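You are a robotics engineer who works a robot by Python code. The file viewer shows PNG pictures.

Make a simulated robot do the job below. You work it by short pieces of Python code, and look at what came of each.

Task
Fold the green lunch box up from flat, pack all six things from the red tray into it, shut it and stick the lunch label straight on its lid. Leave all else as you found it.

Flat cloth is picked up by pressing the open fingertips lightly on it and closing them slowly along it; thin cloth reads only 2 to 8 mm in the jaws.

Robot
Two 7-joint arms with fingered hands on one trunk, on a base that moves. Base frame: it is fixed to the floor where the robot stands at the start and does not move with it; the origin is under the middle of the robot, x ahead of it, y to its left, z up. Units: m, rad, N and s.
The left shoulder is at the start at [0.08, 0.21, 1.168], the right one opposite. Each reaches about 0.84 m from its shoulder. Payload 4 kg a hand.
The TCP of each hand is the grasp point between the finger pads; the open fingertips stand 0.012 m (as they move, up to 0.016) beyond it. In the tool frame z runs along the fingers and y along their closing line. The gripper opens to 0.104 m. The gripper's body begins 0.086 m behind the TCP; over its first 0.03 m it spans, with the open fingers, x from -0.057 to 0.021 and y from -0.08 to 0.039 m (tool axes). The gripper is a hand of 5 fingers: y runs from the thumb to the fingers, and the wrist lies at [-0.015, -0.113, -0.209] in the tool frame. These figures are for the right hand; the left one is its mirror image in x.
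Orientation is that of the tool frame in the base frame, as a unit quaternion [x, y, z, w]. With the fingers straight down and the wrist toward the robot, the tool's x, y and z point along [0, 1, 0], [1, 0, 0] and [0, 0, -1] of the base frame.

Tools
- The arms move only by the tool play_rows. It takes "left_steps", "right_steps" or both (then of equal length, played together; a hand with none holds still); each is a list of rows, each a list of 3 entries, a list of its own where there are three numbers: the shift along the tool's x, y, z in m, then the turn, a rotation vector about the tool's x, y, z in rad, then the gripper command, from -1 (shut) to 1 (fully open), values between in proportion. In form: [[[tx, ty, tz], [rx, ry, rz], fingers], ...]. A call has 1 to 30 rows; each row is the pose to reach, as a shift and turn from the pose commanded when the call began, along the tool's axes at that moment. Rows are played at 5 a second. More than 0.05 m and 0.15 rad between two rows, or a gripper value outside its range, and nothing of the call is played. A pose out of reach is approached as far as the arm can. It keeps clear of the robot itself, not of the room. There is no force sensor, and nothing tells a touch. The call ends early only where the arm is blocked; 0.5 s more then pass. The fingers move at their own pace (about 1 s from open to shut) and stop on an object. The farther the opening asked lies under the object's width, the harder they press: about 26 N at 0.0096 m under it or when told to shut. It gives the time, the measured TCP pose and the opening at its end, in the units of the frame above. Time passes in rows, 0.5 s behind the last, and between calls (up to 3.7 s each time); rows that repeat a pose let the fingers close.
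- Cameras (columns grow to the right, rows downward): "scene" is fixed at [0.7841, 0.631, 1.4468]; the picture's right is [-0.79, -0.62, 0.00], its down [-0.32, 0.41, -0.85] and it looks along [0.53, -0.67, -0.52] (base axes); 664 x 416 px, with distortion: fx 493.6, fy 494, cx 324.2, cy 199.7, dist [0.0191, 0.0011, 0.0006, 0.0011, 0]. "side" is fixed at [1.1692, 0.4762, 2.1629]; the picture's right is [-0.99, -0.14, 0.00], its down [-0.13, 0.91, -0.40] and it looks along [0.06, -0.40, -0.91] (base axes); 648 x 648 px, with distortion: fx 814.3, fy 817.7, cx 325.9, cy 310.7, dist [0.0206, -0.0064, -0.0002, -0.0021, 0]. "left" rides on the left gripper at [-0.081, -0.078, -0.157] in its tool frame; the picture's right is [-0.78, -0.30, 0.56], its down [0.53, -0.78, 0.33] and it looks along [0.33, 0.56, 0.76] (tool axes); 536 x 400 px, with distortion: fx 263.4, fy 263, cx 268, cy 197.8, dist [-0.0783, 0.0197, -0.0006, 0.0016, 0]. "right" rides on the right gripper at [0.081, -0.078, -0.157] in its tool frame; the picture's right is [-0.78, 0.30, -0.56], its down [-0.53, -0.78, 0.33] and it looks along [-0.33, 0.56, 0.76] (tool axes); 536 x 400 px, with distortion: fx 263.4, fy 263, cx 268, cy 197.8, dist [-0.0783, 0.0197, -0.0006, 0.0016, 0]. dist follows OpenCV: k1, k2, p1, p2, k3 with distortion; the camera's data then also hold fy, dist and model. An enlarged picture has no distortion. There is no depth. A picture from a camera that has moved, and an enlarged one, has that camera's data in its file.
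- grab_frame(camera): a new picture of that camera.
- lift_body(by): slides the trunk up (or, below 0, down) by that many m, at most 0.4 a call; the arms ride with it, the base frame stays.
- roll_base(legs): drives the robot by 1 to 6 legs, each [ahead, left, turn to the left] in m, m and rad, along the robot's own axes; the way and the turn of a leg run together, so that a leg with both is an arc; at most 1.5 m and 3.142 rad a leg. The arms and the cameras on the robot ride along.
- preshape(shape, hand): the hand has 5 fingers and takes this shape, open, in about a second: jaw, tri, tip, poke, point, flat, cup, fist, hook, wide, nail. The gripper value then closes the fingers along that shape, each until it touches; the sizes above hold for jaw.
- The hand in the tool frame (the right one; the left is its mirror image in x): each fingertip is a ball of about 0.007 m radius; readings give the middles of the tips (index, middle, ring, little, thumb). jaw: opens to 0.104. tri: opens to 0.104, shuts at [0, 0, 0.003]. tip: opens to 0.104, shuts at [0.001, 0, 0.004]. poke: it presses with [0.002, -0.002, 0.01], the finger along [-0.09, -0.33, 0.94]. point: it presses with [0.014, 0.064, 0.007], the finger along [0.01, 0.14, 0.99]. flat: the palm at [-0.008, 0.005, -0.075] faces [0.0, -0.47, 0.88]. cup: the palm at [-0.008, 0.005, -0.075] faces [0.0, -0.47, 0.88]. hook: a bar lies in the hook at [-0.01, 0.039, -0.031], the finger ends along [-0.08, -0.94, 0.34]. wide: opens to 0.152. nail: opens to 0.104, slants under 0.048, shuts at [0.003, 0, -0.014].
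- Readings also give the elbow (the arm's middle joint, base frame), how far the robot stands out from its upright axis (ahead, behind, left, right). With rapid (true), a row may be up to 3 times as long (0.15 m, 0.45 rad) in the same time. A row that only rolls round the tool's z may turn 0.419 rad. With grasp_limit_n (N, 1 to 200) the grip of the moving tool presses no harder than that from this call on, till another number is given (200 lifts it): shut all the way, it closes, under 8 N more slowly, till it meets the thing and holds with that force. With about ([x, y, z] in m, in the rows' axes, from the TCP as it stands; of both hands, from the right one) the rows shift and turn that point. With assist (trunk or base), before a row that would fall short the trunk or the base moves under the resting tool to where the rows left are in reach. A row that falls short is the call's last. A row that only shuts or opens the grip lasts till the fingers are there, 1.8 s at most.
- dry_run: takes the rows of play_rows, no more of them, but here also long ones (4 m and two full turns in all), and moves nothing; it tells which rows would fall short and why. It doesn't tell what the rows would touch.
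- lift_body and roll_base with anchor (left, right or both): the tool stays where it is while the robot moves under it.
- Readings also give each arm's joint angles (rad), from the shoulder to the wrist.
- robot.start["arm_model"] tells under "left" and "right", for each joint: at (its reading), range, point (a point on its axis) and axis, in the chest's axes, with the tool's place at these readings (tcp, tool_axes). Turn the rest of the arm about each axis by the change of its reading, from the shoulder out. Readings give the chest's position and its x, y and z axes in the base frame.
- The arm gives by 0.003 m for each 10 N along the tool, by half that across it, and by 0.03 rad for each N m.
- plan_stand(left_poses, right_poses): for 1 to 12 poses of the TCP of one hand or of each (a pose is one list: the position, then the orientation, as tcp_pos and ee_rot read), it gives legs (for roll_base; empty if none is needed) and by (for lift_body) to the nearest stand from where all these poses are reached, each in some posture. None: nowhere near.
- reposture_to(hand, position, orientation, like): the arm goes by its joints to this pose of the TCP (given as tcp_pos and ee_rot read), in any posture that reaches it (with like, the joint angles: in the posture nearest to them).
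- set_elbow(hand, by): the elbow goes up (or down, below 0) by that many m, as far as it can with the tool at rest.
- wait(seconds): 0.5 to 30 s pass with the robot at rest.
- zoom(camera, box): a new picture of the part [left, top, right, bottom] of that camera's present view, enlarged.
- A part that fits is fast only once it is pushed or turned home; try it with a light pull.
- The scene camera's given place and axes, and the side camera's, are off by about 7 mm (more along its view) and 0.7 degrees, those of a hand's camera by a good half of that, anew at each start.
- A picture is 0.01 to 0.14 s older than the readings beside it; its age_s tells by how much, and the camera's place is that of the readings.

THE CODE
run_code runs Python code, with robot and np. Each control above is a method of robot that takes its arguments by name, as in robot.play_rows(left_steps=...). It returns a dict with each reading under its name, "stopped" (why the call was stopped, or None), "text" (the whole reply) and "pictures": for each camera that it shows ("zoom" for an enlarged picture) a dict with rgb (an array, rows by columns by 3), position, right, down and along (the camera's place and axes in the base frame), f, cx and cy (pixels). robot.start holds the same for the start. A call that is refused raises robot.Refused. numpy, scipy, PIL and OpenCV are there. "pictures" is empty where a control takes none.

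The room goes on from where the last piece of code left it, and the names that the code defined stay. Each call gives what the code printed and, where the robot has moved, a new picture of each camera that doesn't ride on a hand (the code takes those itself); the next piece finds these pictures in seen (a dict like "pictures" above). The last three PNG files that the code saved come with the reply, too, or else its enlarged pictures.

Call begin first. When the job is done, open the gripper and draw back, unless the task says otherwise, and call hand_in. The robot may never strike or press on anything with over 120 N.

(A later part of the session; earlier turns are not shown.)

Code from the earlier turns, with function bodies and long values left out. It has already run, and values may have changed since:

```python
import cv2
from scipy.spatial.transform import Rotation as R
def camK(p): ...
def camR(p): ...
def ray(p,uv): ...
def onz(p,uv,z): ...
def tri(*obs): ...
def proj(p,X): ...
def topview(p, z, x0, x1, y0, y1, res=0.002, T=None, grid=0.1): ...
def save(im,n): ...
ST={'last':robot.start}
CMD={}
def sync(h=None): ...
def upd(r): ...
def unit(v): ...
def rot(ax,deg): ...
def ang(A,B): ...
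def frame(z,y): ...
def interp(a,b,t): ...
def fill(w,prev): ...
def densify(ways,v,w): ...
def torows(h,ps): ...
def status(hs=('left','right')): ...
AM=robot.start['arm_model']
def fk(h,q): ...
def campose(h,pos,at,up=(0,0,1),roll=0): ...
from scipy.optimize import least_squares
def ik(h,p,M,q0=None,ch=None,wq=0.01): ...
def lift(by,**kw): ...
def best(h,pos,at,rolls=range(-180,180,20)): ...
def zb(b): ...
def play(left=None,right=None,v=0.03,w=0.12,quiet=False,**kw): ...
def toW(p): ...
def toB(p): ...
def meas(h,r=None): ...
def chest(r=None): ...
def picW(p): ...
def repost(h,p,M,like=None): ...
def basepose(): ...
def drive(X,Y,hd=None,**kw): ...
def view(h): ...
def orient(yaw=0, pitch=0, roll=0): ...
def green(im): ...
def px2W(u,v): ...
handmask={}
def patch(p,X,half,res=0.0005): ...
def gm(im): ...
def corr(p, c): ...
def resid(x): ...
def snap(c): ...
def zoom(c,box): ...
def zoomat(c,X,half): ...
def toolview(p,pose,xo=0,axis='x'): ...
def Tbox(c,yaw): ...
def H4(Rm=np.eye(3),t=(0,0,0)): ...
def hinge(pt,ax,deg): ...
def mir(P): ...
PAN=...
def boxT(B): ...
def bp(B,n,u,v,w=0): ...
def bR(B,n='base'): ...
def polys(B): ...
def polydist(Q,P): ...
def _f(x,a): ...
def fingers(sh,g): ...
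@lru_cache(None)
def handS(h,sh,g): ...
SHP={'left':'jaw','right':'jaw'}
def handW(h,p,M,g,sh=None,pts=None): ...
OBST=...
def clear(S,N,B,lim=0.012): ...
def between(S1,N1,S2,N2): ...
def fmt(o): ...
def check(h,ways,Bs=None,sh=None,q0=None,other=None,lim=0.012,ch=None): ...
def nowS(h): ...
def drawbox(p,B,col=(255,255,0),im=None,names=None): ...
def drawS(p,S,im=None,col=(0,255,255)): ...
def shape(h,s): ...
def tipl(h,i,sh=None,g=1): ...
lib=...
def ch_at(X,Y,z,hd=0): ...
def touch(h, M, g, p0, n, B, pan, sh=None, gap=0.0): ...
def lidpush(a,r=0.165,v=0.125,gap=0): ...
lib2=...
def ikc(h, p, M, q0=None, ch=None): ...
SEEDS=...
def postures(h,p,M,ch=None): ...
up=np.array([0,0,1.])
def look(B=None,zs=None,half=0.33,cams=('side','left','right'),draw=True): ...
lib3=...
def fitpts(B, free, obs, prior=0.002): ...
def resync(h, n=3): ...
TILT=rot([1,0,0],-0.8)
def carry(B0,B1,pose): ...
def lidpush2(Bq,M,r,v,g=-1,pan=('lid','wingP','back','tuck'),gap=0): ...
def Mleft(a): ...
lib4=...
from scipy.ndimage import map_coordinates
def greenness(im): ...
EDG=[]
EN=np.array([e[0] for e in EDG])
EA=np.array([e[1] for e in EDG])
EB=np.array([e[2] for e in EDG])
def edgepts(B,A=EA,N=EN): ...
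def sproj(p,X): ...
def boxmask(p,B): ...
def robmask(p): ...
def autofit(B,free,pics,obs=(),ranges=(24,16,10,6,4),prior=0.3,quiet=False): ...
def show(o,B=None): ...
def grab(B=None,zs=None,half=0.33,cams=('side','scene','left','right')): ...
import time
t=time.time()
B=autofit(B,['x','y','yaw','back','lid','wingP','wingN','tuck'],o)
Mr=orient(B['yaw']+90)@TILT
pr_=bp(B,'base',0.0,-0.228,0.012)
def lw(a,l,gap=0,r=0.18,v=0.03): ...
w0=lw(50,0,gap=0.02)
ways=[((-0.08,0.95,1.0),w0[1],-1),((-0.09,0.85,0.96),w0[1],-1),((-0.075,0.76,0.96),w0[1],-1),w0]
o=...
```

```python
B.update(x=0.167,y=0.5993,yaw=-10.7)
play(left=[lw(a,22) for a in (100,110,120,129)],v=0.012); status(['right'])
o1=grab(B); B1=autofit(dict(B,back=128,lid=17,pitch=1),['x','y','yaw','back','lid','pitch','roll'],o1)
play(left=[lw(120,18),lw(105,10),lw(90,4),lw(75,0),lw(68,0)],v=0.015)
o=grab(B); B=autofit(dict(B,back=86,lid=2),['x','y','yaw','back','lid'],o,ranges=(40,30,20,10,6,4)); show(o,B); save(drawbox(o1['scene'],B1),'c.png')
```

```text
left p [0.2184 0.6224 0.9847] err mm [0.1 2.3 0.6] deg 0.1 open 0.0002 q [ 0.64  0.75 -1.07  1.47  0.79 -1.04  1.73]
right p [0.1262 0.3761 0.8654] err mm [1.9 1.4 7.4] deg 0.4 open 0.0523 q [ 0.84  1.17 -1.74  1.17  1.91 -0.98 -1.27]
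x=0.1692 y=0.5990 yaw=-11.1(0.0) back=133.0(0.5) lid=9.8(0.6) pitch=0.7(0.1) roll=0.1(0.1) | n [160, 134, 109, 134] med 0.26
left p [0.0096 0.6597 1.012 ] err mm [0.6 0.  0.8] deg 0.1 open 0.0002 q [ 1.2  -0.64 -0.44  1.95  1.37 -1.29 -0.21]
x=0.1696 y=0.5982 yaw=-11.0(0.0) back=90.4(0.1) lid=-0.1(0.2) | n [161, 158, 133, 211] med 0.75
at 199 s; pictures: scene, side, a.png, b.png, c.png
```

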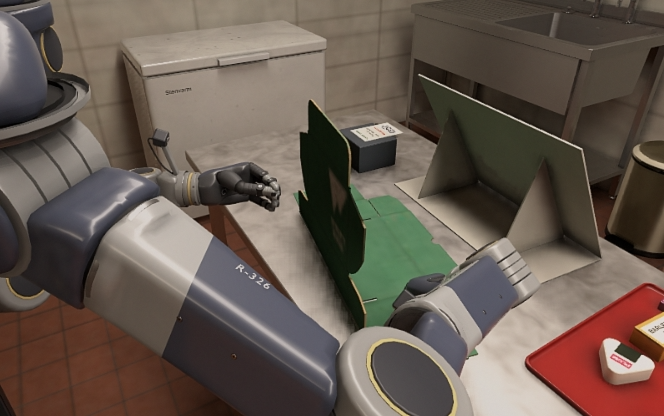

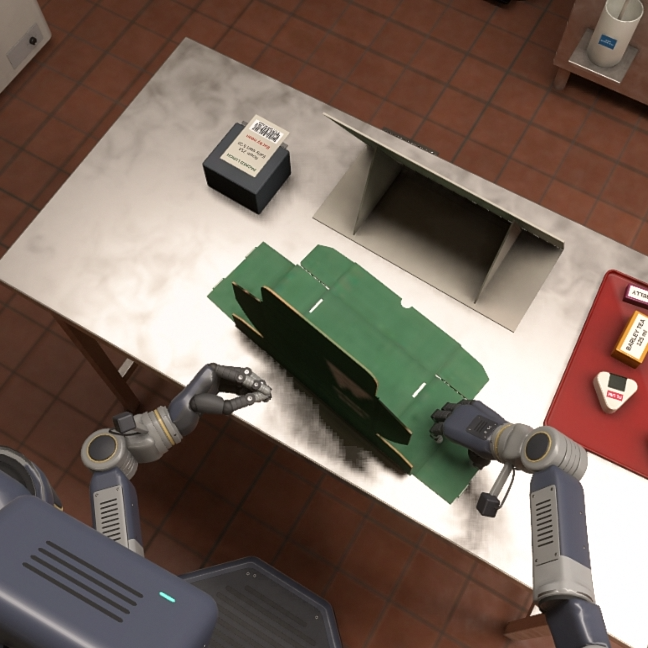

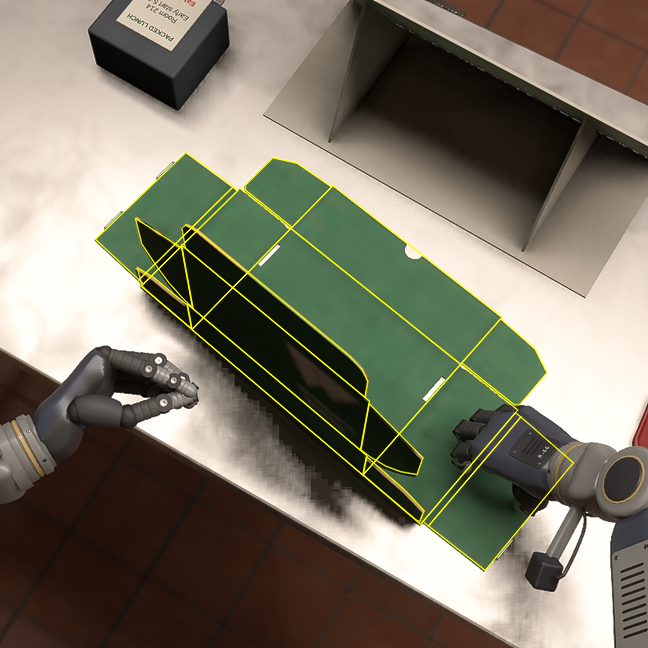

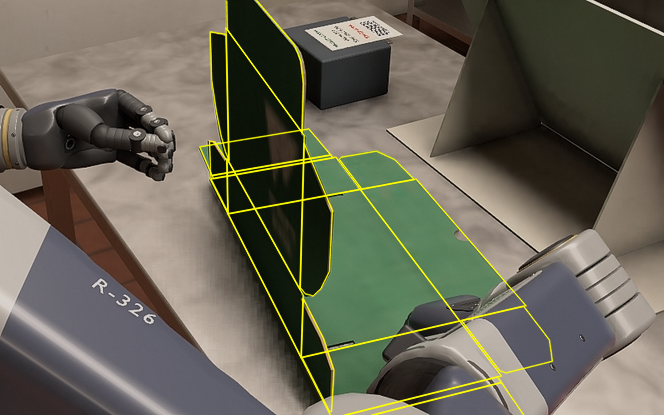

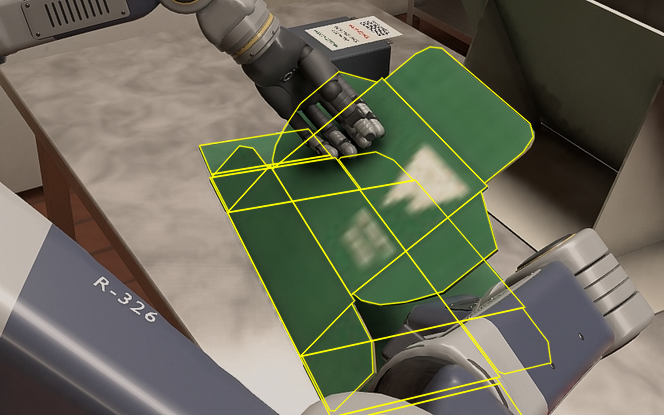

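```python
lib5=r'''
def alldist(S,T,names=None):
    ds=[]
    for n in (names or PAN):
        Q=(S[:,:3]-T[n][:3,3])@T[n][:3,:3]; ds.append(polydist(Q,PAN[n][3])-S[:,3])
    return np.array(ds)
def obsdist(S):
    b=np.array(list(OBST.values())); 
    e=np.maximum(b[:,None,:,0]-S[None,:,:3],S[None,:,:3]-b[:,None,:,1])
    return np.linalg.norm(np.maximum(e,0),axis=2)+np.minimum(e.max(2),0)-S[None,:,3]
def opt(h,tip,target,B,q0,sh=None,g=-1,Mref=None,wM=0.15,other=None,mg=0.008,ch=None,free=0.018,wq=0.05,extra=None):
    c,C=ch or chest(); lo,hi=np.array(AM[h]['range']).T; T=boxT(B); S0,N0=handS(h,sh or SHP[h],round(float(g),2))
    dt=np.linalg.norm(S0[:,:3]-tip,axis=1); need=np.r_[np.clip((dt-free)/0.03,0,1)*mg-0.0005,np.full(20,0.025)]
    need[:len(N0)][np.isin(N0,['cam','stalk','wrist','flange'])]=mg*1.8
    q0=np.array(q0,float)
    def f(q):
        a,M,pts,_=fk(h,q); p=c+C@a; M=C@M; S,N=handW(h,p,M,g,sh,c+pts@C.T)
        d=np.minimum(alldist(S,T).min(0),obsdist(S).min(0)); r=[(p+M@tip-target)*200,np.maximum(need-d,0)*40]
        if other is not None: r.append(np.maximum(0.025-(np.linalg.norm(S[::2,None,:3]-other[0][None,::2,:3],axis=2)-S[::2,None,3]-other[0][None,::2,3]).min(1),0)*30)
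        r.append(np.maximum(0.45-np.minimum(q-lo,hi-q),0)*1.0); r.append((q-q0)*wq)
        if Mref is not None: r.append(R.from_matrix(Mref.T@M).as_rotvec()*wM)
        if extra is not None: r.append(extra(p,M,S,N))
        return np.concatenate(r)
    s=least_squares(f,np.clip(q0,lo+0.03,hi-0.03),bounds=(lo+0.02,hi-0.02),max_nfev=40,ftol=1e-3)
    a,M,pts,_=fk(h,s.x); M=C@M; U,_,Vt=np.linalg.svd(M); M=U@Vt
    return target-M@tip,M,s.x,s.cost
def desc(M):
    return 'z%s y%s'%(np.round(M[:,2],2),np.round(M[:,1],2))
def plan(h,tip,targets,Bs,q0,sh=None,g=-1,Mrefs=None,other=None,verbose=True,**kw):
    out=[];q=q0;Mp=None
    for i,(t,b) in enumerate(zip(targets,Bs)):
        Mr=Mrefs[i] if isinstance(Mrefs,list) else (Mp if Mp is not None else Mrefs)
        if i==0 and Mr is not None: q=ikc(h,t-Mr@tip,Mr,q,kw.get('ch'))[0]
        p,M,q,cost=opt(h,tip,t,b,q,sh,g,Mr,other=other,**kw); Mp=M; out.append((p,M,g,q))
        if verbose:
            c,C=kw.get('ch') or chest(); S,N=handW(h,p,M,g,sh,c+fk(h,q)[2]@C.T)
            print(i,desc(M),'q',np.round(q,1),'c%.2f'%cost,fmt(clear(S,N,b,0.008)),between(S,N,*other) if other is not None else '')
    return out
def W3(pl): return [w[:3] for w in pl]
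def qnow(h): return np.array(ST['last'][h+'_joint angles'])
'''
exec(lib5)
open('lib_all.py','w').write(lib+lib2+lib3+lib4+lib5)
B['lid']=0
an=[0,20,45,70,90,110,133]
Bs=[dict(B,beP=a) for a in an]
tip=tipl('left',0,'tip',-1)
tg=[bp(b,'beP',-0.122,0.178,-0.009) for b in Bs]
t=time.time()
pl=plan('left',tip,tg,Bs,qnow('left'),'tip',-1,orient(-75,35,0),other=nowS('right')); print(time.time()-t)
```

```text
0 z[ 0.15 -0.55 -0.82] y[ 0.21 -0.79  0.57] q [ 0.9  0.7 -0.9  0.8  1.8 -1.5 -1.8] c0.00 beP:index1-0 ('upper', 'upper', 310)
1 z[ 0.17 -0.54 -0.82] y[ 0.22 -0.79  0.57] q [ 0.9  0.8 -0.9  0.8  1.8 -1.5 -1.8] c0.00 beP:index1-0 ('upper', 'upper', 310)
2 z[ 0.2  -0.56 -0.8 ] y[ 0.21 -0.77  0.6 ] q [ 0.8  0.8 -0.8  0.7  1.9 -1.5 -1.8] c0.00 beP:index1-0 ('upper', 'upper', 310)
3 z[ 0.22 -0.6  -0.77] y[ 0.22 -0.74  0.63] q [ 0.7  0.8 -0.8  0.7  1.9 -1.4 -1.9] c0.00 beP:index1-0 ('index1', 'middle0', 306)
4 z[ 0.21 -0.63 -0.75] y[ 0.22 -0.72  0.66] q [ 0.7  0.8 -0.8  0.6  2.  -1.4 -1.9] c0.00 beP:index1-0 ('index1', 'middle0', 287)
5 z[ 0.19 -0.66 -0.73] y[ 0.23 -0.7   0.68] q [ 0.7  0.7 -0.8  0.7  2.  -1.4 -1.8] c0.00 beP:index1-0 ('index2', 'middle0', 267)
6 z[ 0.06 -0.68 -0.73] y[ 0.22 -0.71  0.67] q [ 0.6  0.8 -0.8  0.6  2.  -1.5 -1.8] c0.00 beP:index2+0 wingP:palm+8 ('index2', 'middle0', 246)
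7.83379602432251
at 199 s; pictures: none, as the robot has not moved
```

```python
bu=bR(B)[:,0]; bv=bR(B)[:,1]
def pathcheck(h,ways,B,sh=None,lim=0.006,other=None,v=0.015):
    d=densify({h:ways},v,0.1)[h]; worst={}; q=qnow(h); miss=0
    for i,w in enumerate(d):
        pts=None
        if i%3==0 or i==len(d)-1: q,e,a,pts=ik(h,w[0],w[1],q); miss=max(miss,e)
        S,N=handW(h,w[0],w[1],w[2],sh,pts); c=clear(S,N,B,lim)
        if other is not None:
            x=between(S,N,*other)
            if x[2]<20: c['other']=(x[0]+'/'+x[1],x[2])
        for k,val in c.items():
            if k not in worst or val[1]<worst[k][1]: worst[k]=(val[0]+f'@{i}/{len(d)}',val[1])
    print('path',h,fmt(worst) or 'clear','miss %.3f'%miss if miss>0.001 else '','q_end',np.round(q,1)); return not worst and miss<0.003
w0=pl[0]
ways=[((-0.02,0.78,1.0),None,-1),(w0[0]-bu*0.04+up*0.04+bv*0.02,w0[1],-1),(w0[0]-bu*0.012,w0[1],-1)]
if pathcheck('left',ways,B,'tip'):
    play(left=ways[:1]); shape('left','tip'); play(left=ways[1:],v=0.025)
    play(left=W3(pl),v=0.008)
    o1=grab(B); B1=autofit(dict(B,beP=130),['x','y','yaw','back','beP'],o1); show(o1,B1)
```

```text
path left clear  q_end [ 0.8  0.6 -0.5  0.9  1.5 -1.7 -1.7]
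left p [-0.0196  0.7819  0.9997] err mm [ 0.4  1.9 -0.3] deg 0.1 open 0.0002 q [ 1.28 -0.33 -0.19  1.8   1.51 -1.59 -0.09]
left p [0.1104 0.803  0.8929] err mm [ 1.9  1.5 -0.4] deg 0.1 open 0.0 q [ 0.83  0.63 -0.52  0.89  1.54 -1.69 -1.73]
left p [0.1608 0.6996 0.8913] err mm [1.  1.2 0. ] deg 0.4 open 0.0 q [ 0.5   0.73 -0.48  0.61  1.71 -1.56 -1.75]
x=0.1727 y=0.5974 yaw=-11.6(0.0) back=89.3(0.1) beP=118.9(21.1) | n [162, 121, 76, 203] med 0.74
at 212 s; pictures: scene, side, a.png, b.png, c.png
```

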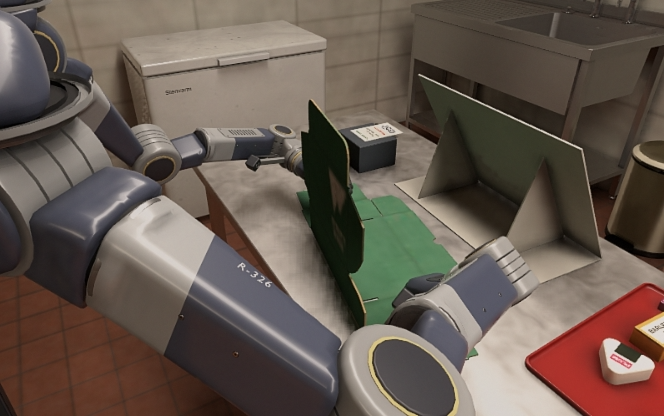

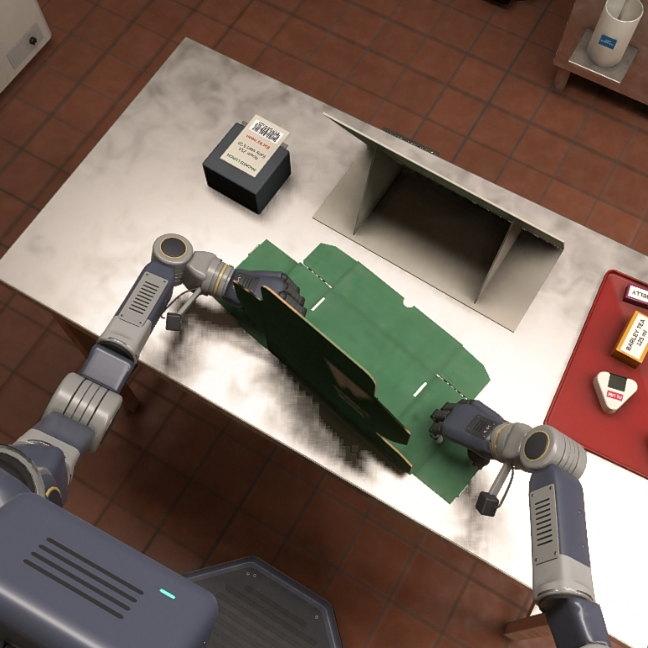

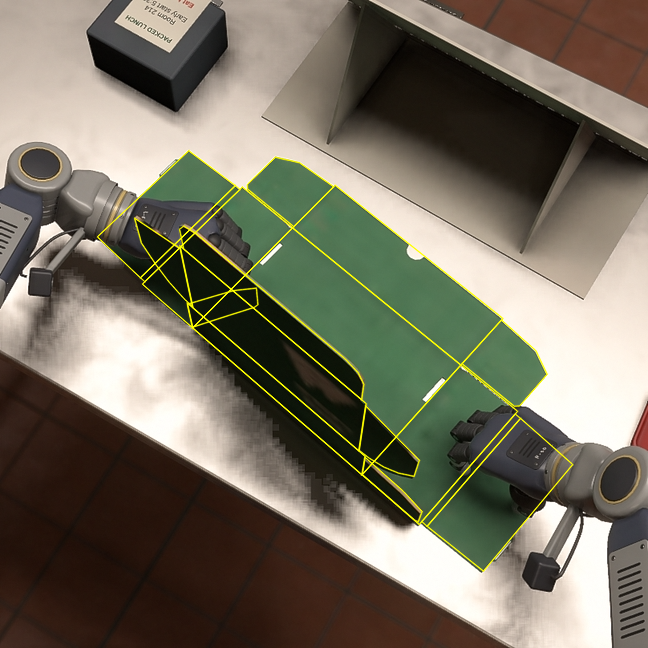

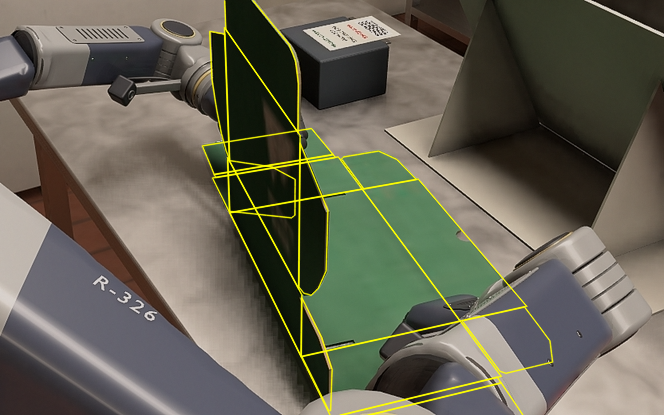

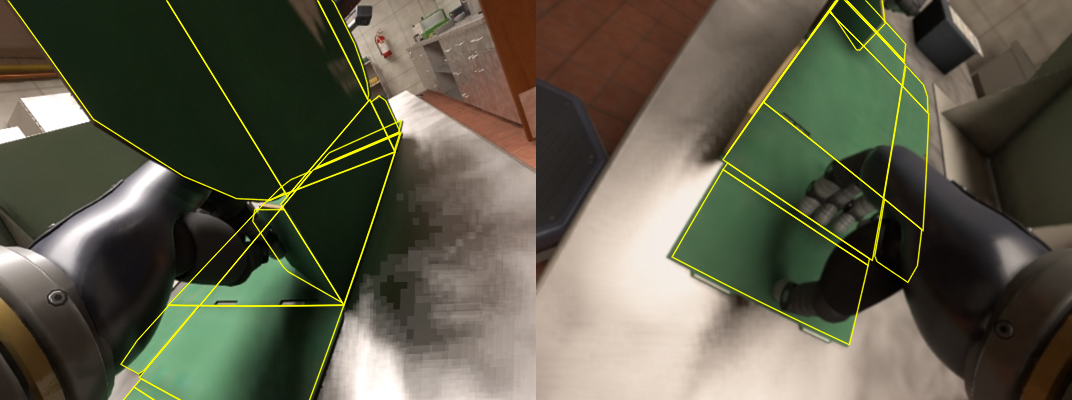

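```python
B.update(x=B1['x'],y=B1['y'],yaw=B1['yaw'],back=89.5)
play(left=W3(pl[5:2:-1]),v=0.012)
play(left=[(CMD['left'][0]+bv*0.03+up*0.005,None)])
o=grab(B); B=autofit(dict(B,beP=85),['x','y','yaw','back'],o); show(o,B)
z=zoomat('left',bp(B,'base',-0.05,0.12,0.03),0.1); save(np.hstack([z['rgb'],drawbox(z,B)]),'b.png')
```

```text
left p [0.1752 0.7617 0.8924] err mm [ 1.7  3.2 -0.1] deg 0.1 open 0.0 q [ 0.62  0.73 -0.45  0.66  1.64 -1.54 -1.83]
left p [0.1798 0.791  0.8976] err mm [0.5 3.1 0.1] deg 0.1 open 0.0 q [ 0.63  0.81 -0.44  0.54  1.64 -1.59 -1.88]
x=0.1726 y=0.5983 yaw=-11.8(0.0) back=88.1(0.0) | n [166, 130, 135, 143] med 0.29
at 220 s; pictures: scene, side, a.png, c.png, b.png
```

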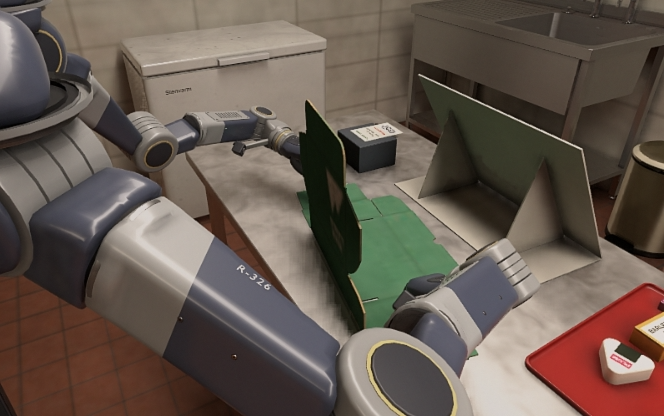

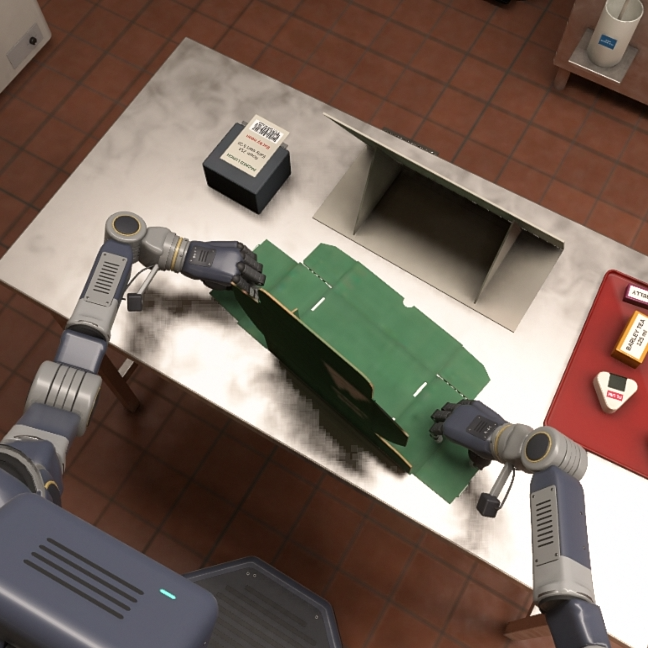

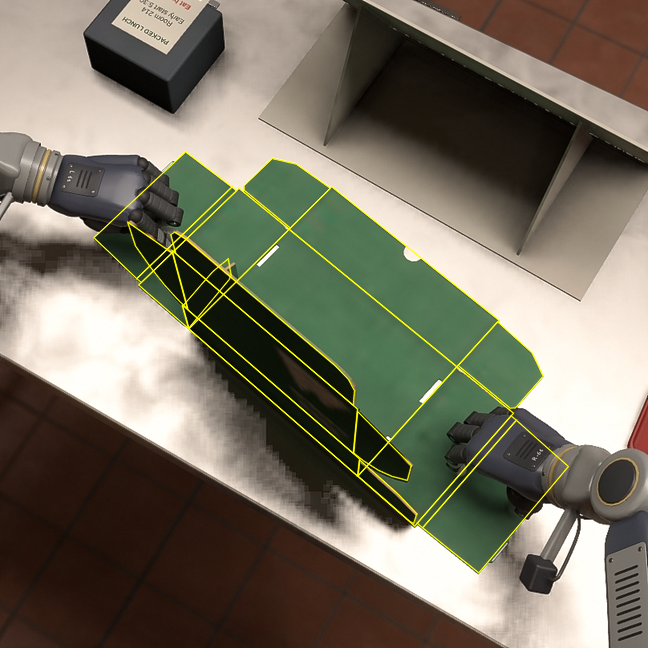

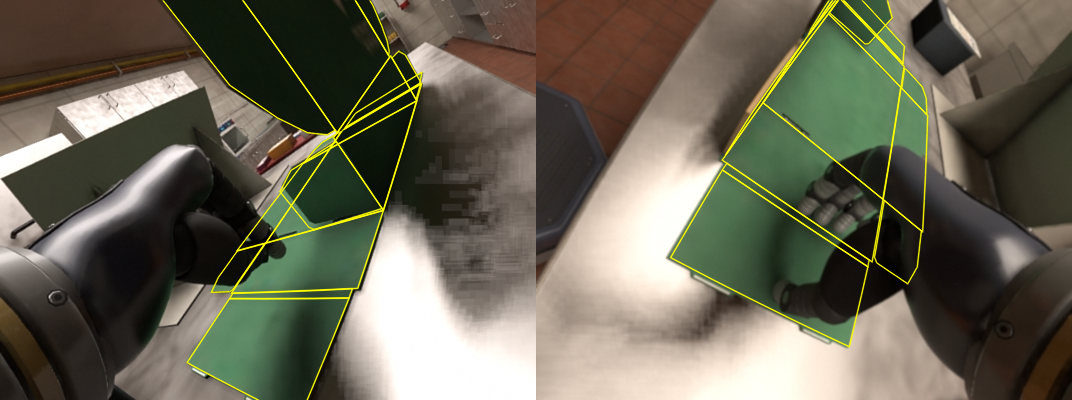

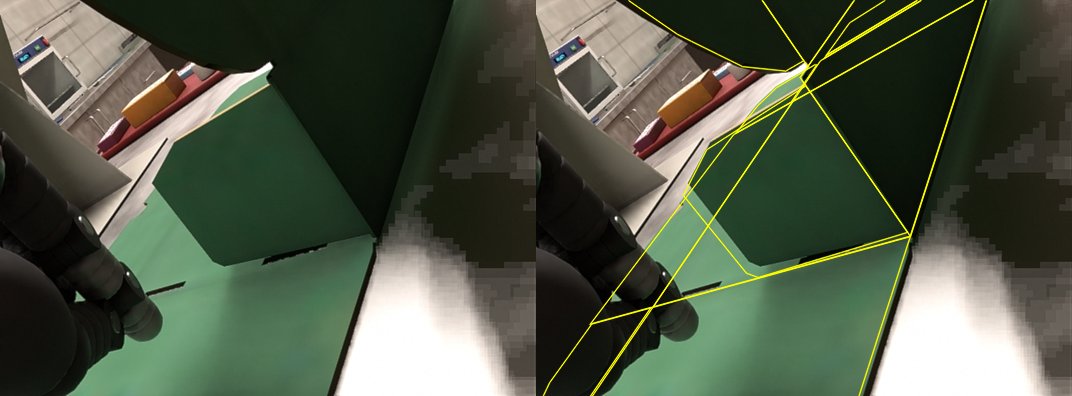

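```python
B=fitpts(B,['beP'],[(z,'beP',-0.133,0.194,(154,184)),(z,'beP',-0.146,0.169,(169,143)),(z,'beP',-0.082,0.19,(224,266)),(z,'beP',-0.086,0.194,(212,262))])
bu=bR(B)[:,0]; bv=bR(B)[:,1]
Mh=orient(B['yaw']-65)@TILT; ph=bp(B,'base',0.01,0.2,0.012)
check('left',[(ph,Mh,0.5)],B,'jaw',lim=0.03)
an=[0,20,45,70,90,110,130]
Bs=[dict(B,beN=a) for a in an]
tip=tipl('right',0,'tip',-1)
pl=plan('right',tip,[bp(b,'beN',-0.122,-0.178,-0.009) for b in Bs],Bs,qnow('right'),'tip',-1,orient(65,35,0))
```

```text
{'beP': 90.0} res [2.3 5.6 3.3 3.4]
0 [0.223 0.792 0.864] q [ 0.42  1.04 -0.71  0.45  1.28 -1.38 -1.59]  base:index2+29 feP:ring2+23 outP:middle2+2 strP:ring2+22 innP:thumb2+2 table:thumb2+4 
0 z[ 0.34  0.49 -0.8 ] y[0.44 0.67 0.6 ] q [ 1.  -0.  -0.6  1.6  1.3 -1.4 -1.5] c0.00 beN:thumb2-1 
1 z[ 0.35  0.49 -0.8 ] y[0.44 0.67 0.6 ] q [ 1.   0.  -0.6  1.6  1.3 -1.3 -1.5] c0.00 beN:index1-0 
2 z[ 0.37  0.49 -0.79] y[0.43 0.66 0.61] q [ 0.9  0.1 -0.6  1.5  1.4 -1.2 -1.5] c0.00 beN:index1-0 
3 z[ 0.39  0.51 -0.77] y[0.42 0.64 0.64] q [ 0.8  0.2 -0.7  1.4  1.4 -1.1 -1.5] c0.00 beN:index1-0 
4 z[ 0.4   0.53 -0.75] y[0.42 0.63 0.66] q [ 0.8  0.2 -0.7  1.4  1.5 -1.1 -1.5] c0.00 beN:index1-0 
5 z[ 0.39  0.55 -0.74] y[0.42 0.61 0.67] q [ 0.7  0.2 -0.7  1.4  1.5 -1.  -1.5] c0.00 beN:index1-0 
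6 z[ 0.37  0.58 -0.73] y[0.42 0.59 0.68] q [ 0.7  0.2 -0.7  1.4  1.5 -1.  -1.5] c0.00 beN:index1-0 wingN:palm+8
at 220 s; pictures: none, as the robot has not moved
```

```python
play(right=[(CMD['right'][0]+up*0.03,None),(CMD['right'][0]+up*0.08-bv*0.07,None)],left=[(CMD['left'][0]+up*0.01+bv*0.04,None),(CMD['left'][0]+up*0.05+bv*0.08,None)],v=0.02)
drive(-0.345,0.58,0)
shape('left','jaw'); shape('right','tip'); play(left=[(None,None,0.5)],right=[(None,None,-1)],quiet=True); resync(['left','right'])
pl=plan('right',tip,[bp(b,'beN',-0.122,-0.178,-0.009) for b in Bs],Bs,qnow('right'),'tip',-1,orient(65,35,0),verbose=False)
wl=[(ph+up*0.04,Mh,0.5),(ph+up*0.008,Mh,0.5)]
w0=pl[0]; wr=[(w0[0]-bu*0.03+up*0.04-bv*0.06,w0[1],-1),(w0[0]-bu*0.02-bv*0.01,w0[1],-1),(w0[0]-bu*0.012,w0[1],-1)]
if pathcheck('left',wl,B) and pathcheck('right',wr,B):
    play(left=wl,right=wr,v=0.02); play(left=[(ph-up*0.005,Mh,0.5)],v=0.005)
    play(right=W3(pl),v=0.008)
    play(right=W3(pl[5:2:-1]),v=0.012); play(right=[(CMD['right'][0]-bv*0.03+up*0.005,None)])
    o=grab(B); B=autofit(dict(B,beN=90),['x','y','yaw','back'],o); show(o,B)
    z=zoomat('right',bp(B,'base',-0.05,-0.12,0.03),0.1); save(np.hstack([z['rgb'],drawbox(z,B)]),'b.png')
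```

```text
left p [0.1963 0.8666 0.9469] err mm [ 0.7  0.3 -0.6] deg 0.1 open 0.0 q [ 0.65  1.09 -0.4   0.17  1.64 -1.74 -1.98]
right p [0.1121 0.3072 0.9396] err mm [2.2 0.9 1.6] deg 0.3 open 0.052 q [ 1.02  1.31 -1.67  1.27  1.99 -1.16 -1.3 ]
None [] [-0.3449  0.5773  0.2284]
path left clear  q_end [ 0.6  0.9 -0.7  0.9  1.2 -1.5 -1.4]
path right beN:middle1@16/17+4  q_end [ 1.6  0.9 -2.1  1.9  1.7 -0.6 -1.2]
at 234 s; pictures: scene, side
```

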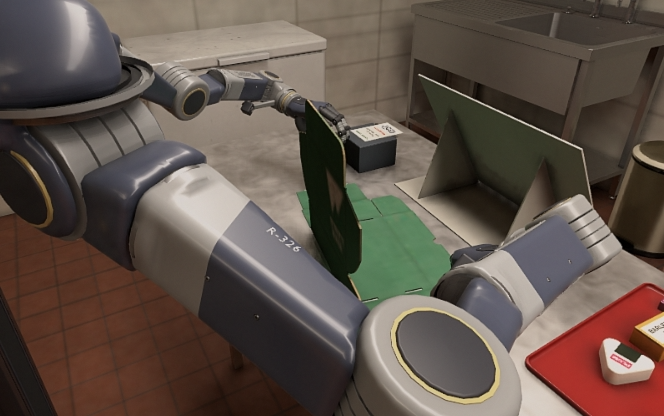

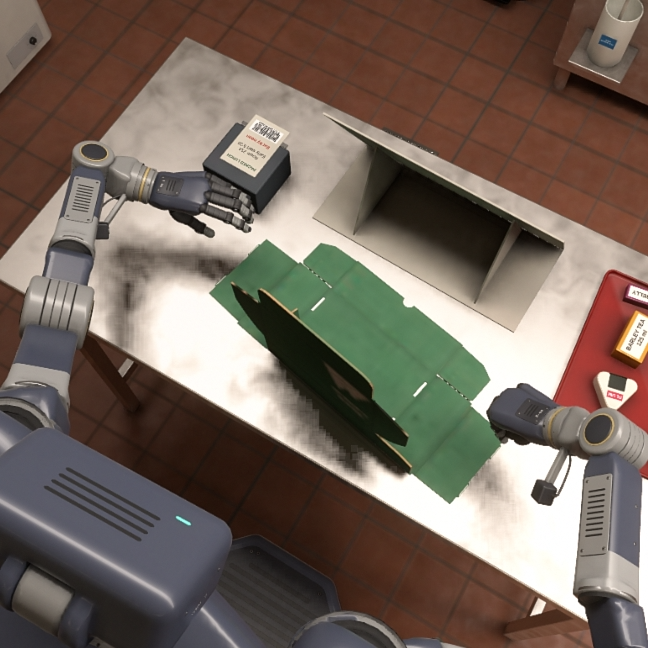

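```python
if play(left=wl,right=wr,v=0.02):
    play(left=[(ph-up*0.005,Mh,0.5)],v=0.005)
    play(right=W3(pl),v=0.008)
    play(right=W3(pl[5:2:-1]),v=0.012); play(right=[(CMD['right'][0]-bv*0.03+up*0.005,None)])
    o=grab(B); B=autofit(dict(B,beN=90),['x','y','yaw','back'],o); show(o,B)
    z=zoomat('right',bp(B,'base',-0.05,-0.12,0.03),0.1); save(np.hstack([z['rgb'],drawbox(z,B)]),'b.png')
```

```text
left p [0.2245 0.7905 0.8735] err mm [ 1.3 -1.6  1.5] deg 0.3 open 0.0785 q [ 0.55  0.85 -0.71  0.88  1.17 -1.46 -1.41]
right p [0.0386 0.4356 0.8958] err mm [1.  0.5 0.6] deg 0.2 open 0.0003 q [ 1.58  1.02 -2.13  1.85  1.85 -0.53 -1.29]
left p [0.2238 0.7908 0.8639] err mm [ 0.6 -1.2  4.9] deg 0.3 open 0.0785 q [ 0.55  0.84 -0.71  0.85  1.16 -1.44 -1.43]
right p [0.125  0.5076 0.8937] err mm [-1.5  0.   0.2] deg 0.1 open 0.0003 q [ 1.27  0.53 -1.65  1.29  2.26 -0.95 -1.98]
right p [0.1157 0.4482 0.8979] err mm [ 0.3 -1.4  1.4] deg 0.3 open 0.0003 q [ 1.48  0.7  -1.82  1.52  2.06 -0.81 -1.86]
right p [0.1088 0.4195 0.9019] err mm [-0.5 -0.7  0.4] deg 0.4 open 0.0003 q [ 1.53  0.73 -1.81  1.52  2.1  -0.89 -1.89]
x=0.1789 y=0.5964 yaw=-10.4(0.0) back=86.8(0.1) | n [157, 156, 101, 155] med 0.38
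at 252 s; pictures: scene, side, a.png, c.png, b.png
```

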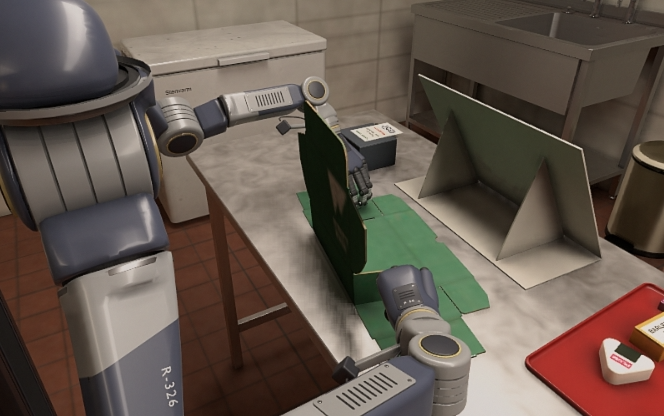

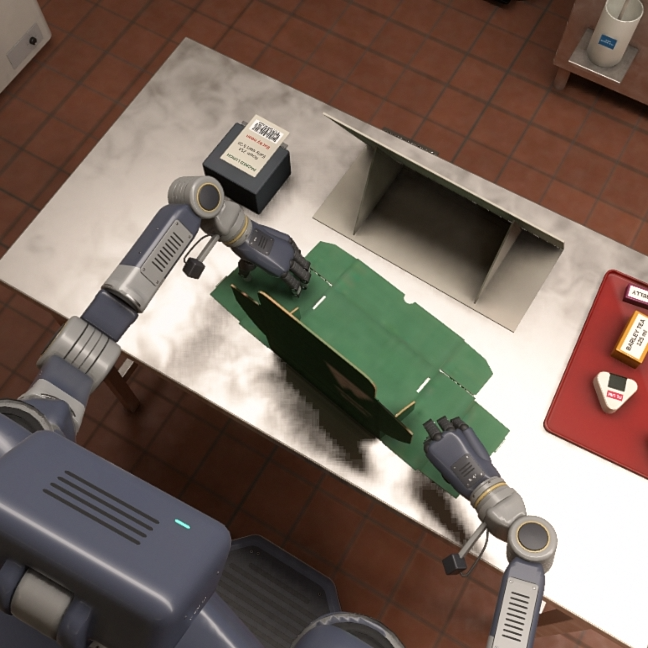

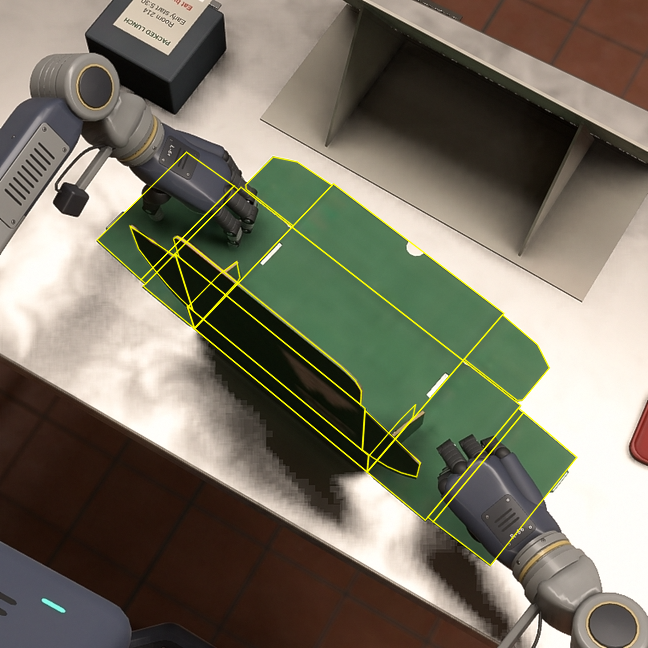

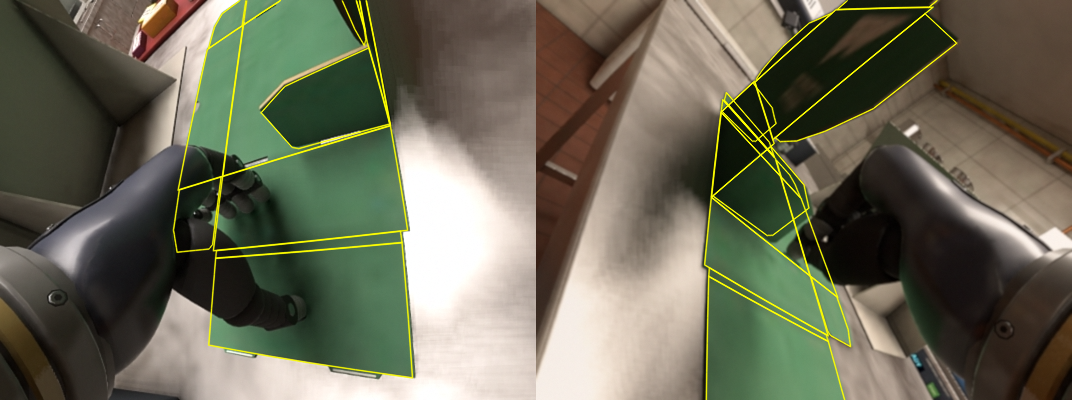

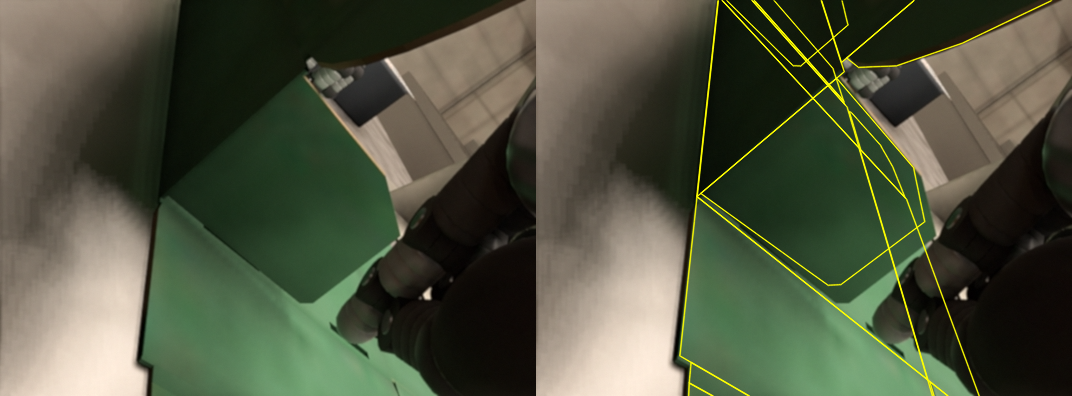

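```python
B=fitpts(B,['beN'],[(z,'beN',-0.133,-0.194,(399,237)),(z,'beN',-0.146,-0.169,(386,178)),(z,'beN',-0.082,-0.19,(300,302)),(z,'beN',-0.086,-0.194,(313,302))])
bu=bR(B)[:,0]; bv=bR(B)[:,1]
an=[70,90,110,125,136]; Bs=[dict(B,beN=a) for a in an]
pl=plan('right',tip,[bp(b,'beN',-0.122,-0.178,-0.009) for b in Bs],Bs,qnow('right'),'tip',-1,CMD['right'][1])
play(right=W3(pl),v=0.008); o1=grab(B); B1=autofit(dict(B,beN=133),['x','y','yaw','back'],o1)
play(right=W3(pl[-2::-1]),v=0.012); play(right=[(CMD['right'][0]-bv*0.03+up*0.005,None)])
o=grab(B); B=autofit(dict(B,beN=90),['x','y','yaw','back'],o); show(o,B)
z=zoomat('side',bp(B,'base',-0.05,0,0.03),0.16); save(np.hstack([z['rgb'],drawbox(z,B)]),'a.png')
```

```text
{'beN': 80.4} res [5.3 5.3 7.  6.5]
0 z[ 0.44  0.47 -0.77] y[0.16 0.8  0.58] q [ 1.1  0.2 -0.9  1.5  1.4 -1.4 -1.8] c0.00 beN:index1-0 
1 z[ 0.44  0.55 -0.71] y[0.14 0.74 0.66] q [ 1.1  0.2 -0.9  1.4  1.6 -1.3 -1.8] c0.00 beN:index1-1 
2 z[ 0.41  0.62 -0.67] y[0.15 0.68 0.72] q [ 1.   0.2 -0.9  1.3  1.7 -1.3 -1.9] c0.00 beN:index1-1 
3 z[ 0.38  0.66 -0.64] y[0.16 0.64 0.75] q [ 1.   0.2 -0.9  1.3  1.7 -1.3 -1.9] c0.00 beN:index1-0 
4 z[ 0.34  0.7  -0.63] y[0.18 0.6  0.77] q [ 0.9  0.2 -0.9  1.2  1.8 -1.3 -1.8] c0.00 beN:index1-0 
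right p [0.132  0.5109 0.8937] err mm [ 0.4  0.5 -0.4] deg 0.2 open 0.0003 q [ 1.22  0.53 -1.61  1.24  2.29 -0.98 -1.99]
x=0.1786 y=0.5967 yaw=-10.4(0.0) back=85.3(0.1) | n [144, 153, 123, 123] med 0.69
right p [0.1246 0.4452 0.8994] err mm [ 0.4 -1.3  2. ] deg 0.3 open 0.0003 q [ 1.44  0.7  -1.78  1.48  2.11 -0.84 -1.91]
right p [0.1209 0.4153 0.902 ] err mm [ 2.1 -1.6 -0.4] deg 0.4 open 0.0003 q [ 1.49  0.72 -1.76  1.46  2.13 -0.92 -1.92]
x=0.1786 y=0.5964 yaw=-10.4(0.0) back=84.9(0.1) | n [154, 160, 127, 161] med 0.34
at 266 s; pictures: scene, side, b.png, c.png, a.png
```

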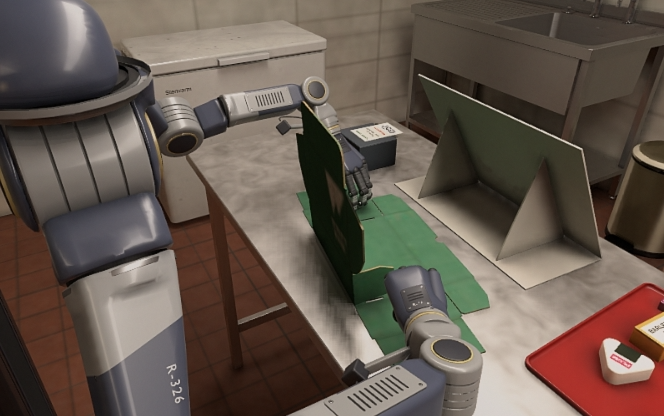

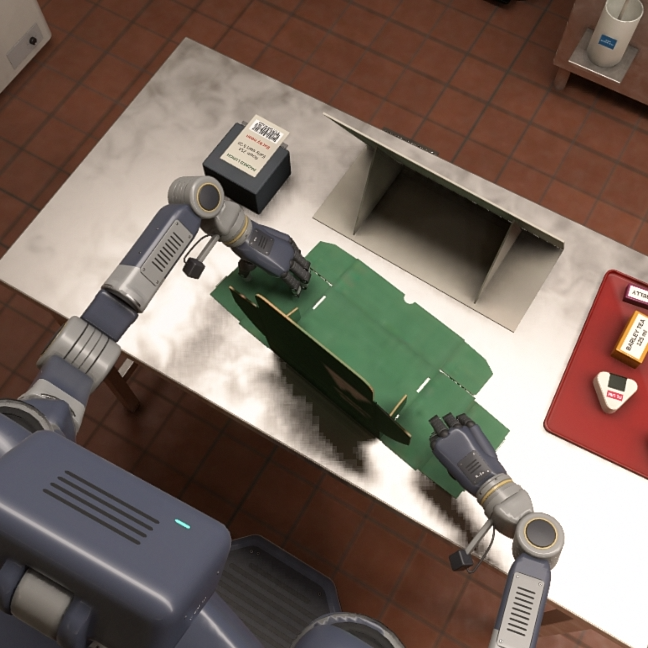

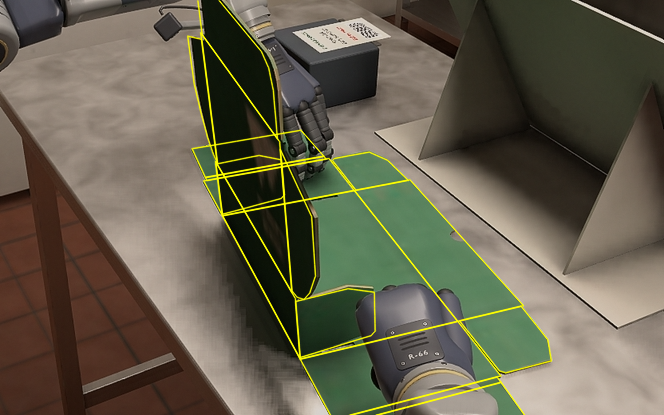

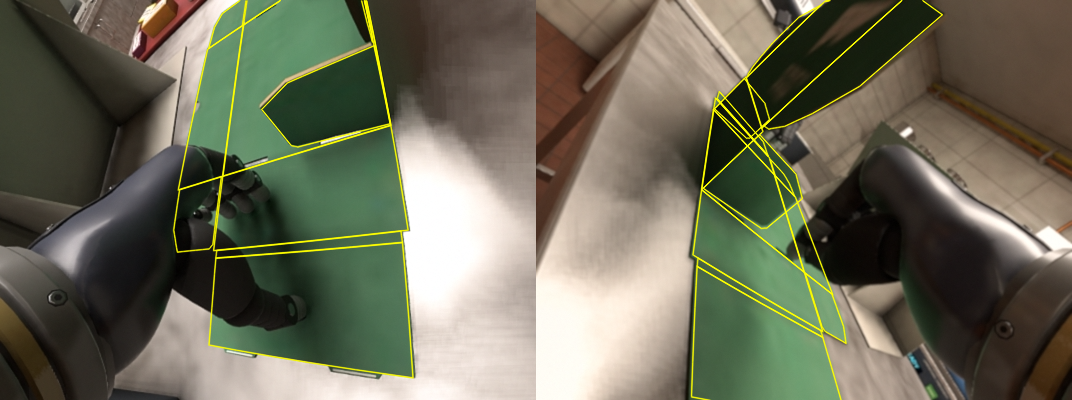

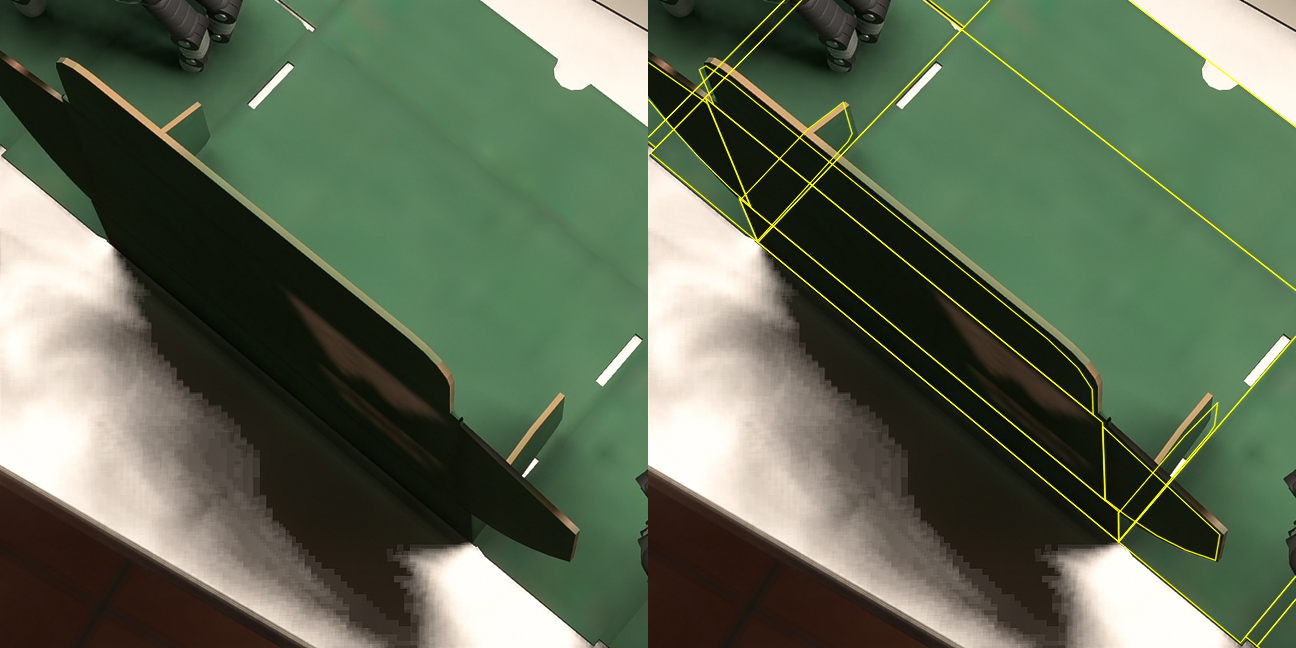

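```python
B.update(beP=90,beN=93,back=85.5)
play(left=[(CMD['left'][0]+up*0.03,None),(CMD['left'][0]+up*0.10+bv*0.08-bu*0.05,None)],right=[(CMD['right'][0]+up*0.03-bv*0.03,None),(CMD['right'][0]+up*0.10-bv*0.10,None)],v=0.02)
def gripT(b): return bp(b,'tuck',-0.345,0,-0.0015)
print(gripT(B))
for h,y0,y1,off in (('left',-10,-180,0),('right',-10,-180,180),('right',-10,180,0),('left',-10,180,-180)):
  for cz in (1.35,1.46):
    ch=ch_at(-0.36,0.62,cz); print(h,y0,y1,off,cz); q=None; row=[]
    for yw in np.linspace(y0,y1,7):
        b=dict(B,x=0.06,y=0.65,yaw=yw); p=gripT(b)+up*0.05; M=orient(yw+off)
        r=ikc(h,p,M,q if q is not None else (SEEDS[0] if off==0 else SEEDS[2]),ch); q=r[0]; row.append('%.3f/%.2f'%(r[1],r[4]))
    print('   ',row,np.round(q,1))
```

```text
left p [0.1911 0.8764 0.958 ] err mm [ 2.6 -3.3 -1. ] deg 0.2 open 0.0756 q [ 0.77  0.93 -0.68  1.05  1.22 -1.73 -1.38]
right p [0.1009 0.3187 1.0009] err mm [ 0.2  0.2 -1.5] deg 0.4 open 0.0003 q [ 1.62  0.96 -1.6   1.55  2.26 -1.15 -1.78]
[0.078  0.6149 1.1161]
left -10 -180 0 1.35
    ['0.000/0.14', '0.000/0.19', '0.000/0.21', '0.000/0.15', '0.000/0.08', '0.000/0.02', '0.007/0.02'] [-0.5  1.8  2.5  0.5 -2.4 -2.  -2.9]
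left -10 -180 0 1.46
    ['0.000/0.25', '0.000/0.25', '0.000/0.55', '0.000/0.67', '0.000/0.44', '0.000/0.19', '0.001/0.02'] [-0.3  1.5 -1.9  0.2  2.1 -2.  -2.7]
right -10 -180 180 1.35
    ['0.000/0.28', '0.000/0.46', '0.000/0.63', '0.000/0.74', '0.000/0.75', '0.000/0.65', '0.000/0.48'] [ 0.2  1.6 -1.5  1.5  0.9 -1.5  1.4]
right -10 -180 180 1.46
    ['0.000/0.41', '0.000/0.58', '0.000/0.74', '0.000/0.85', '0.000/0.86', '0.000/0.74', '0.000/0.56'] [ 0.2  1.2 -1.5  1.5  0.6 -1.4  1.3]
right -10 180 0 1.35
    ['0.000/0.11', '0.000/0.15', '0.000/0.36', '0.000/0.20', '0.000/0.12', '0.000/0.02', '0.011/0.02'] [-0.5  1.8  2.5  0.4 -2.3 -2.  -2.8]
right -10 180 0 1.46
    ['0.000/0.08', '0.000/0.31', '0.000/0.41', '0.000/0.78', '0.000/0.54', '0.000/0.23', '0.009/0.02'] [-0.4  1.4 -0.9  0.1  1.2 -2.  -2.6]
left -10 180 -180 1.35
    ['0.000/0.16', '0.000/0.34', '0.000/0.54', '0.000/0.70', '0.000/0.76', '0.000/0.69', '0.000/0.51'] [ 0.4  1.5 -1.5  1.7  0.9 -1.5  1.3]
left -10 180 -180 1.46
    ['0.000/0.31', '0.000/0.47', '0.000/0.65', '0.000/0.81', '0.000/0.86', '0.000/0.77', '0.000/0.59'] [ 0.4  1.2 -1.5  1.6  0.6 -1.4  1.3]
at 271 s; pictures: scene, side
```

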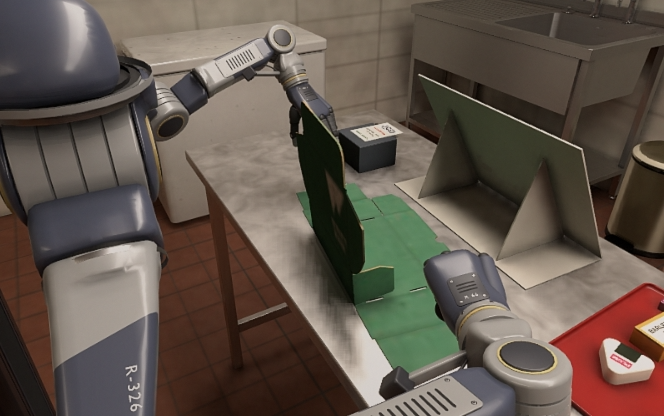

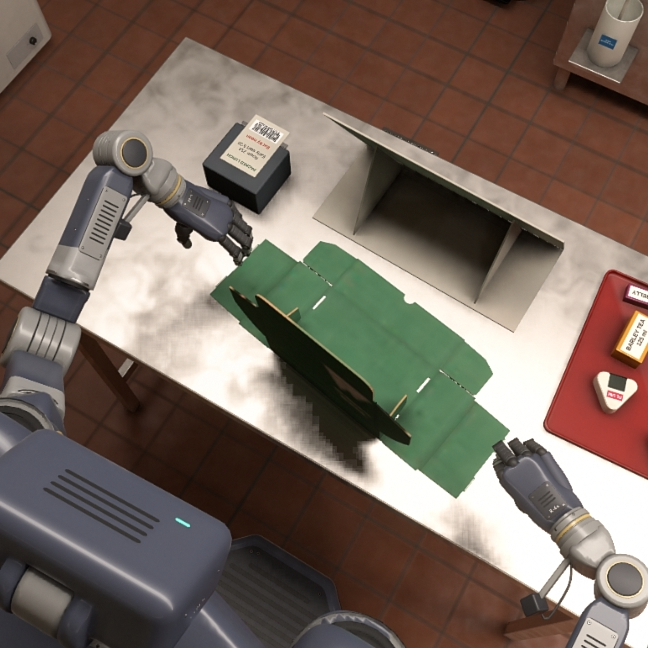

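```python
lift(0.19); shape('right','jaw')
play(left=[((0.0,1.0,1.2),orient(-20,15),0)],right=[((0.06,0.33,1.22),orient(80,10),0)])
g=gripT(B); Mg=orient(B['yaw']+180)
ways=[((0.08,0.42,1.22),orient(130),0),(g+up*0.09,Mg,0)]
pathcheck('right',ways,B,lim=0.03)
play(right=ways); resync('right')
o=grab(B); B=autofit(B,['x','y','yaw','back'],o); show(o,B); print(gripT(B))
```

```text
None [1.3749, 0.474, 1.4566] [-0.835, 0.005]
left p [-0.0025  1.0013  1.2025] err mm [-2.5  1.3  2.5] deg 0.2 open 0.0518 q [ 1.53  0.38 -0.4   1.9   1.12 -1.84 -0.93]
right p [0.0582 0.3304 1.2213] err mm [-1.8  0.4  1.3] deg 0.6 open 0.052 q [ 1.4   1.42 -1.63  1.71  2.17 -1.18 -1.25]
path right clear  q_end [-0.   1.5 -1.6  0.9  2.1 -1.8 -2. ]
right p [0.0767 0.616  1.2075] err mm [-1.3  1.2  1.4] deg 0.5 open 0.0519 q [-0.02  1.5  -1.62  0.94  2.13 -1.76 -1.96]
x=0.1791 y=0.5966 yaw=-10.4(0.0) back=85.9(0.1) | n [70, 203, 91, 107] med 0.28
[0.0801 0.6148 1.1162]
at 285 s; pictures: scene, side, a.png, b.png, c.png
```

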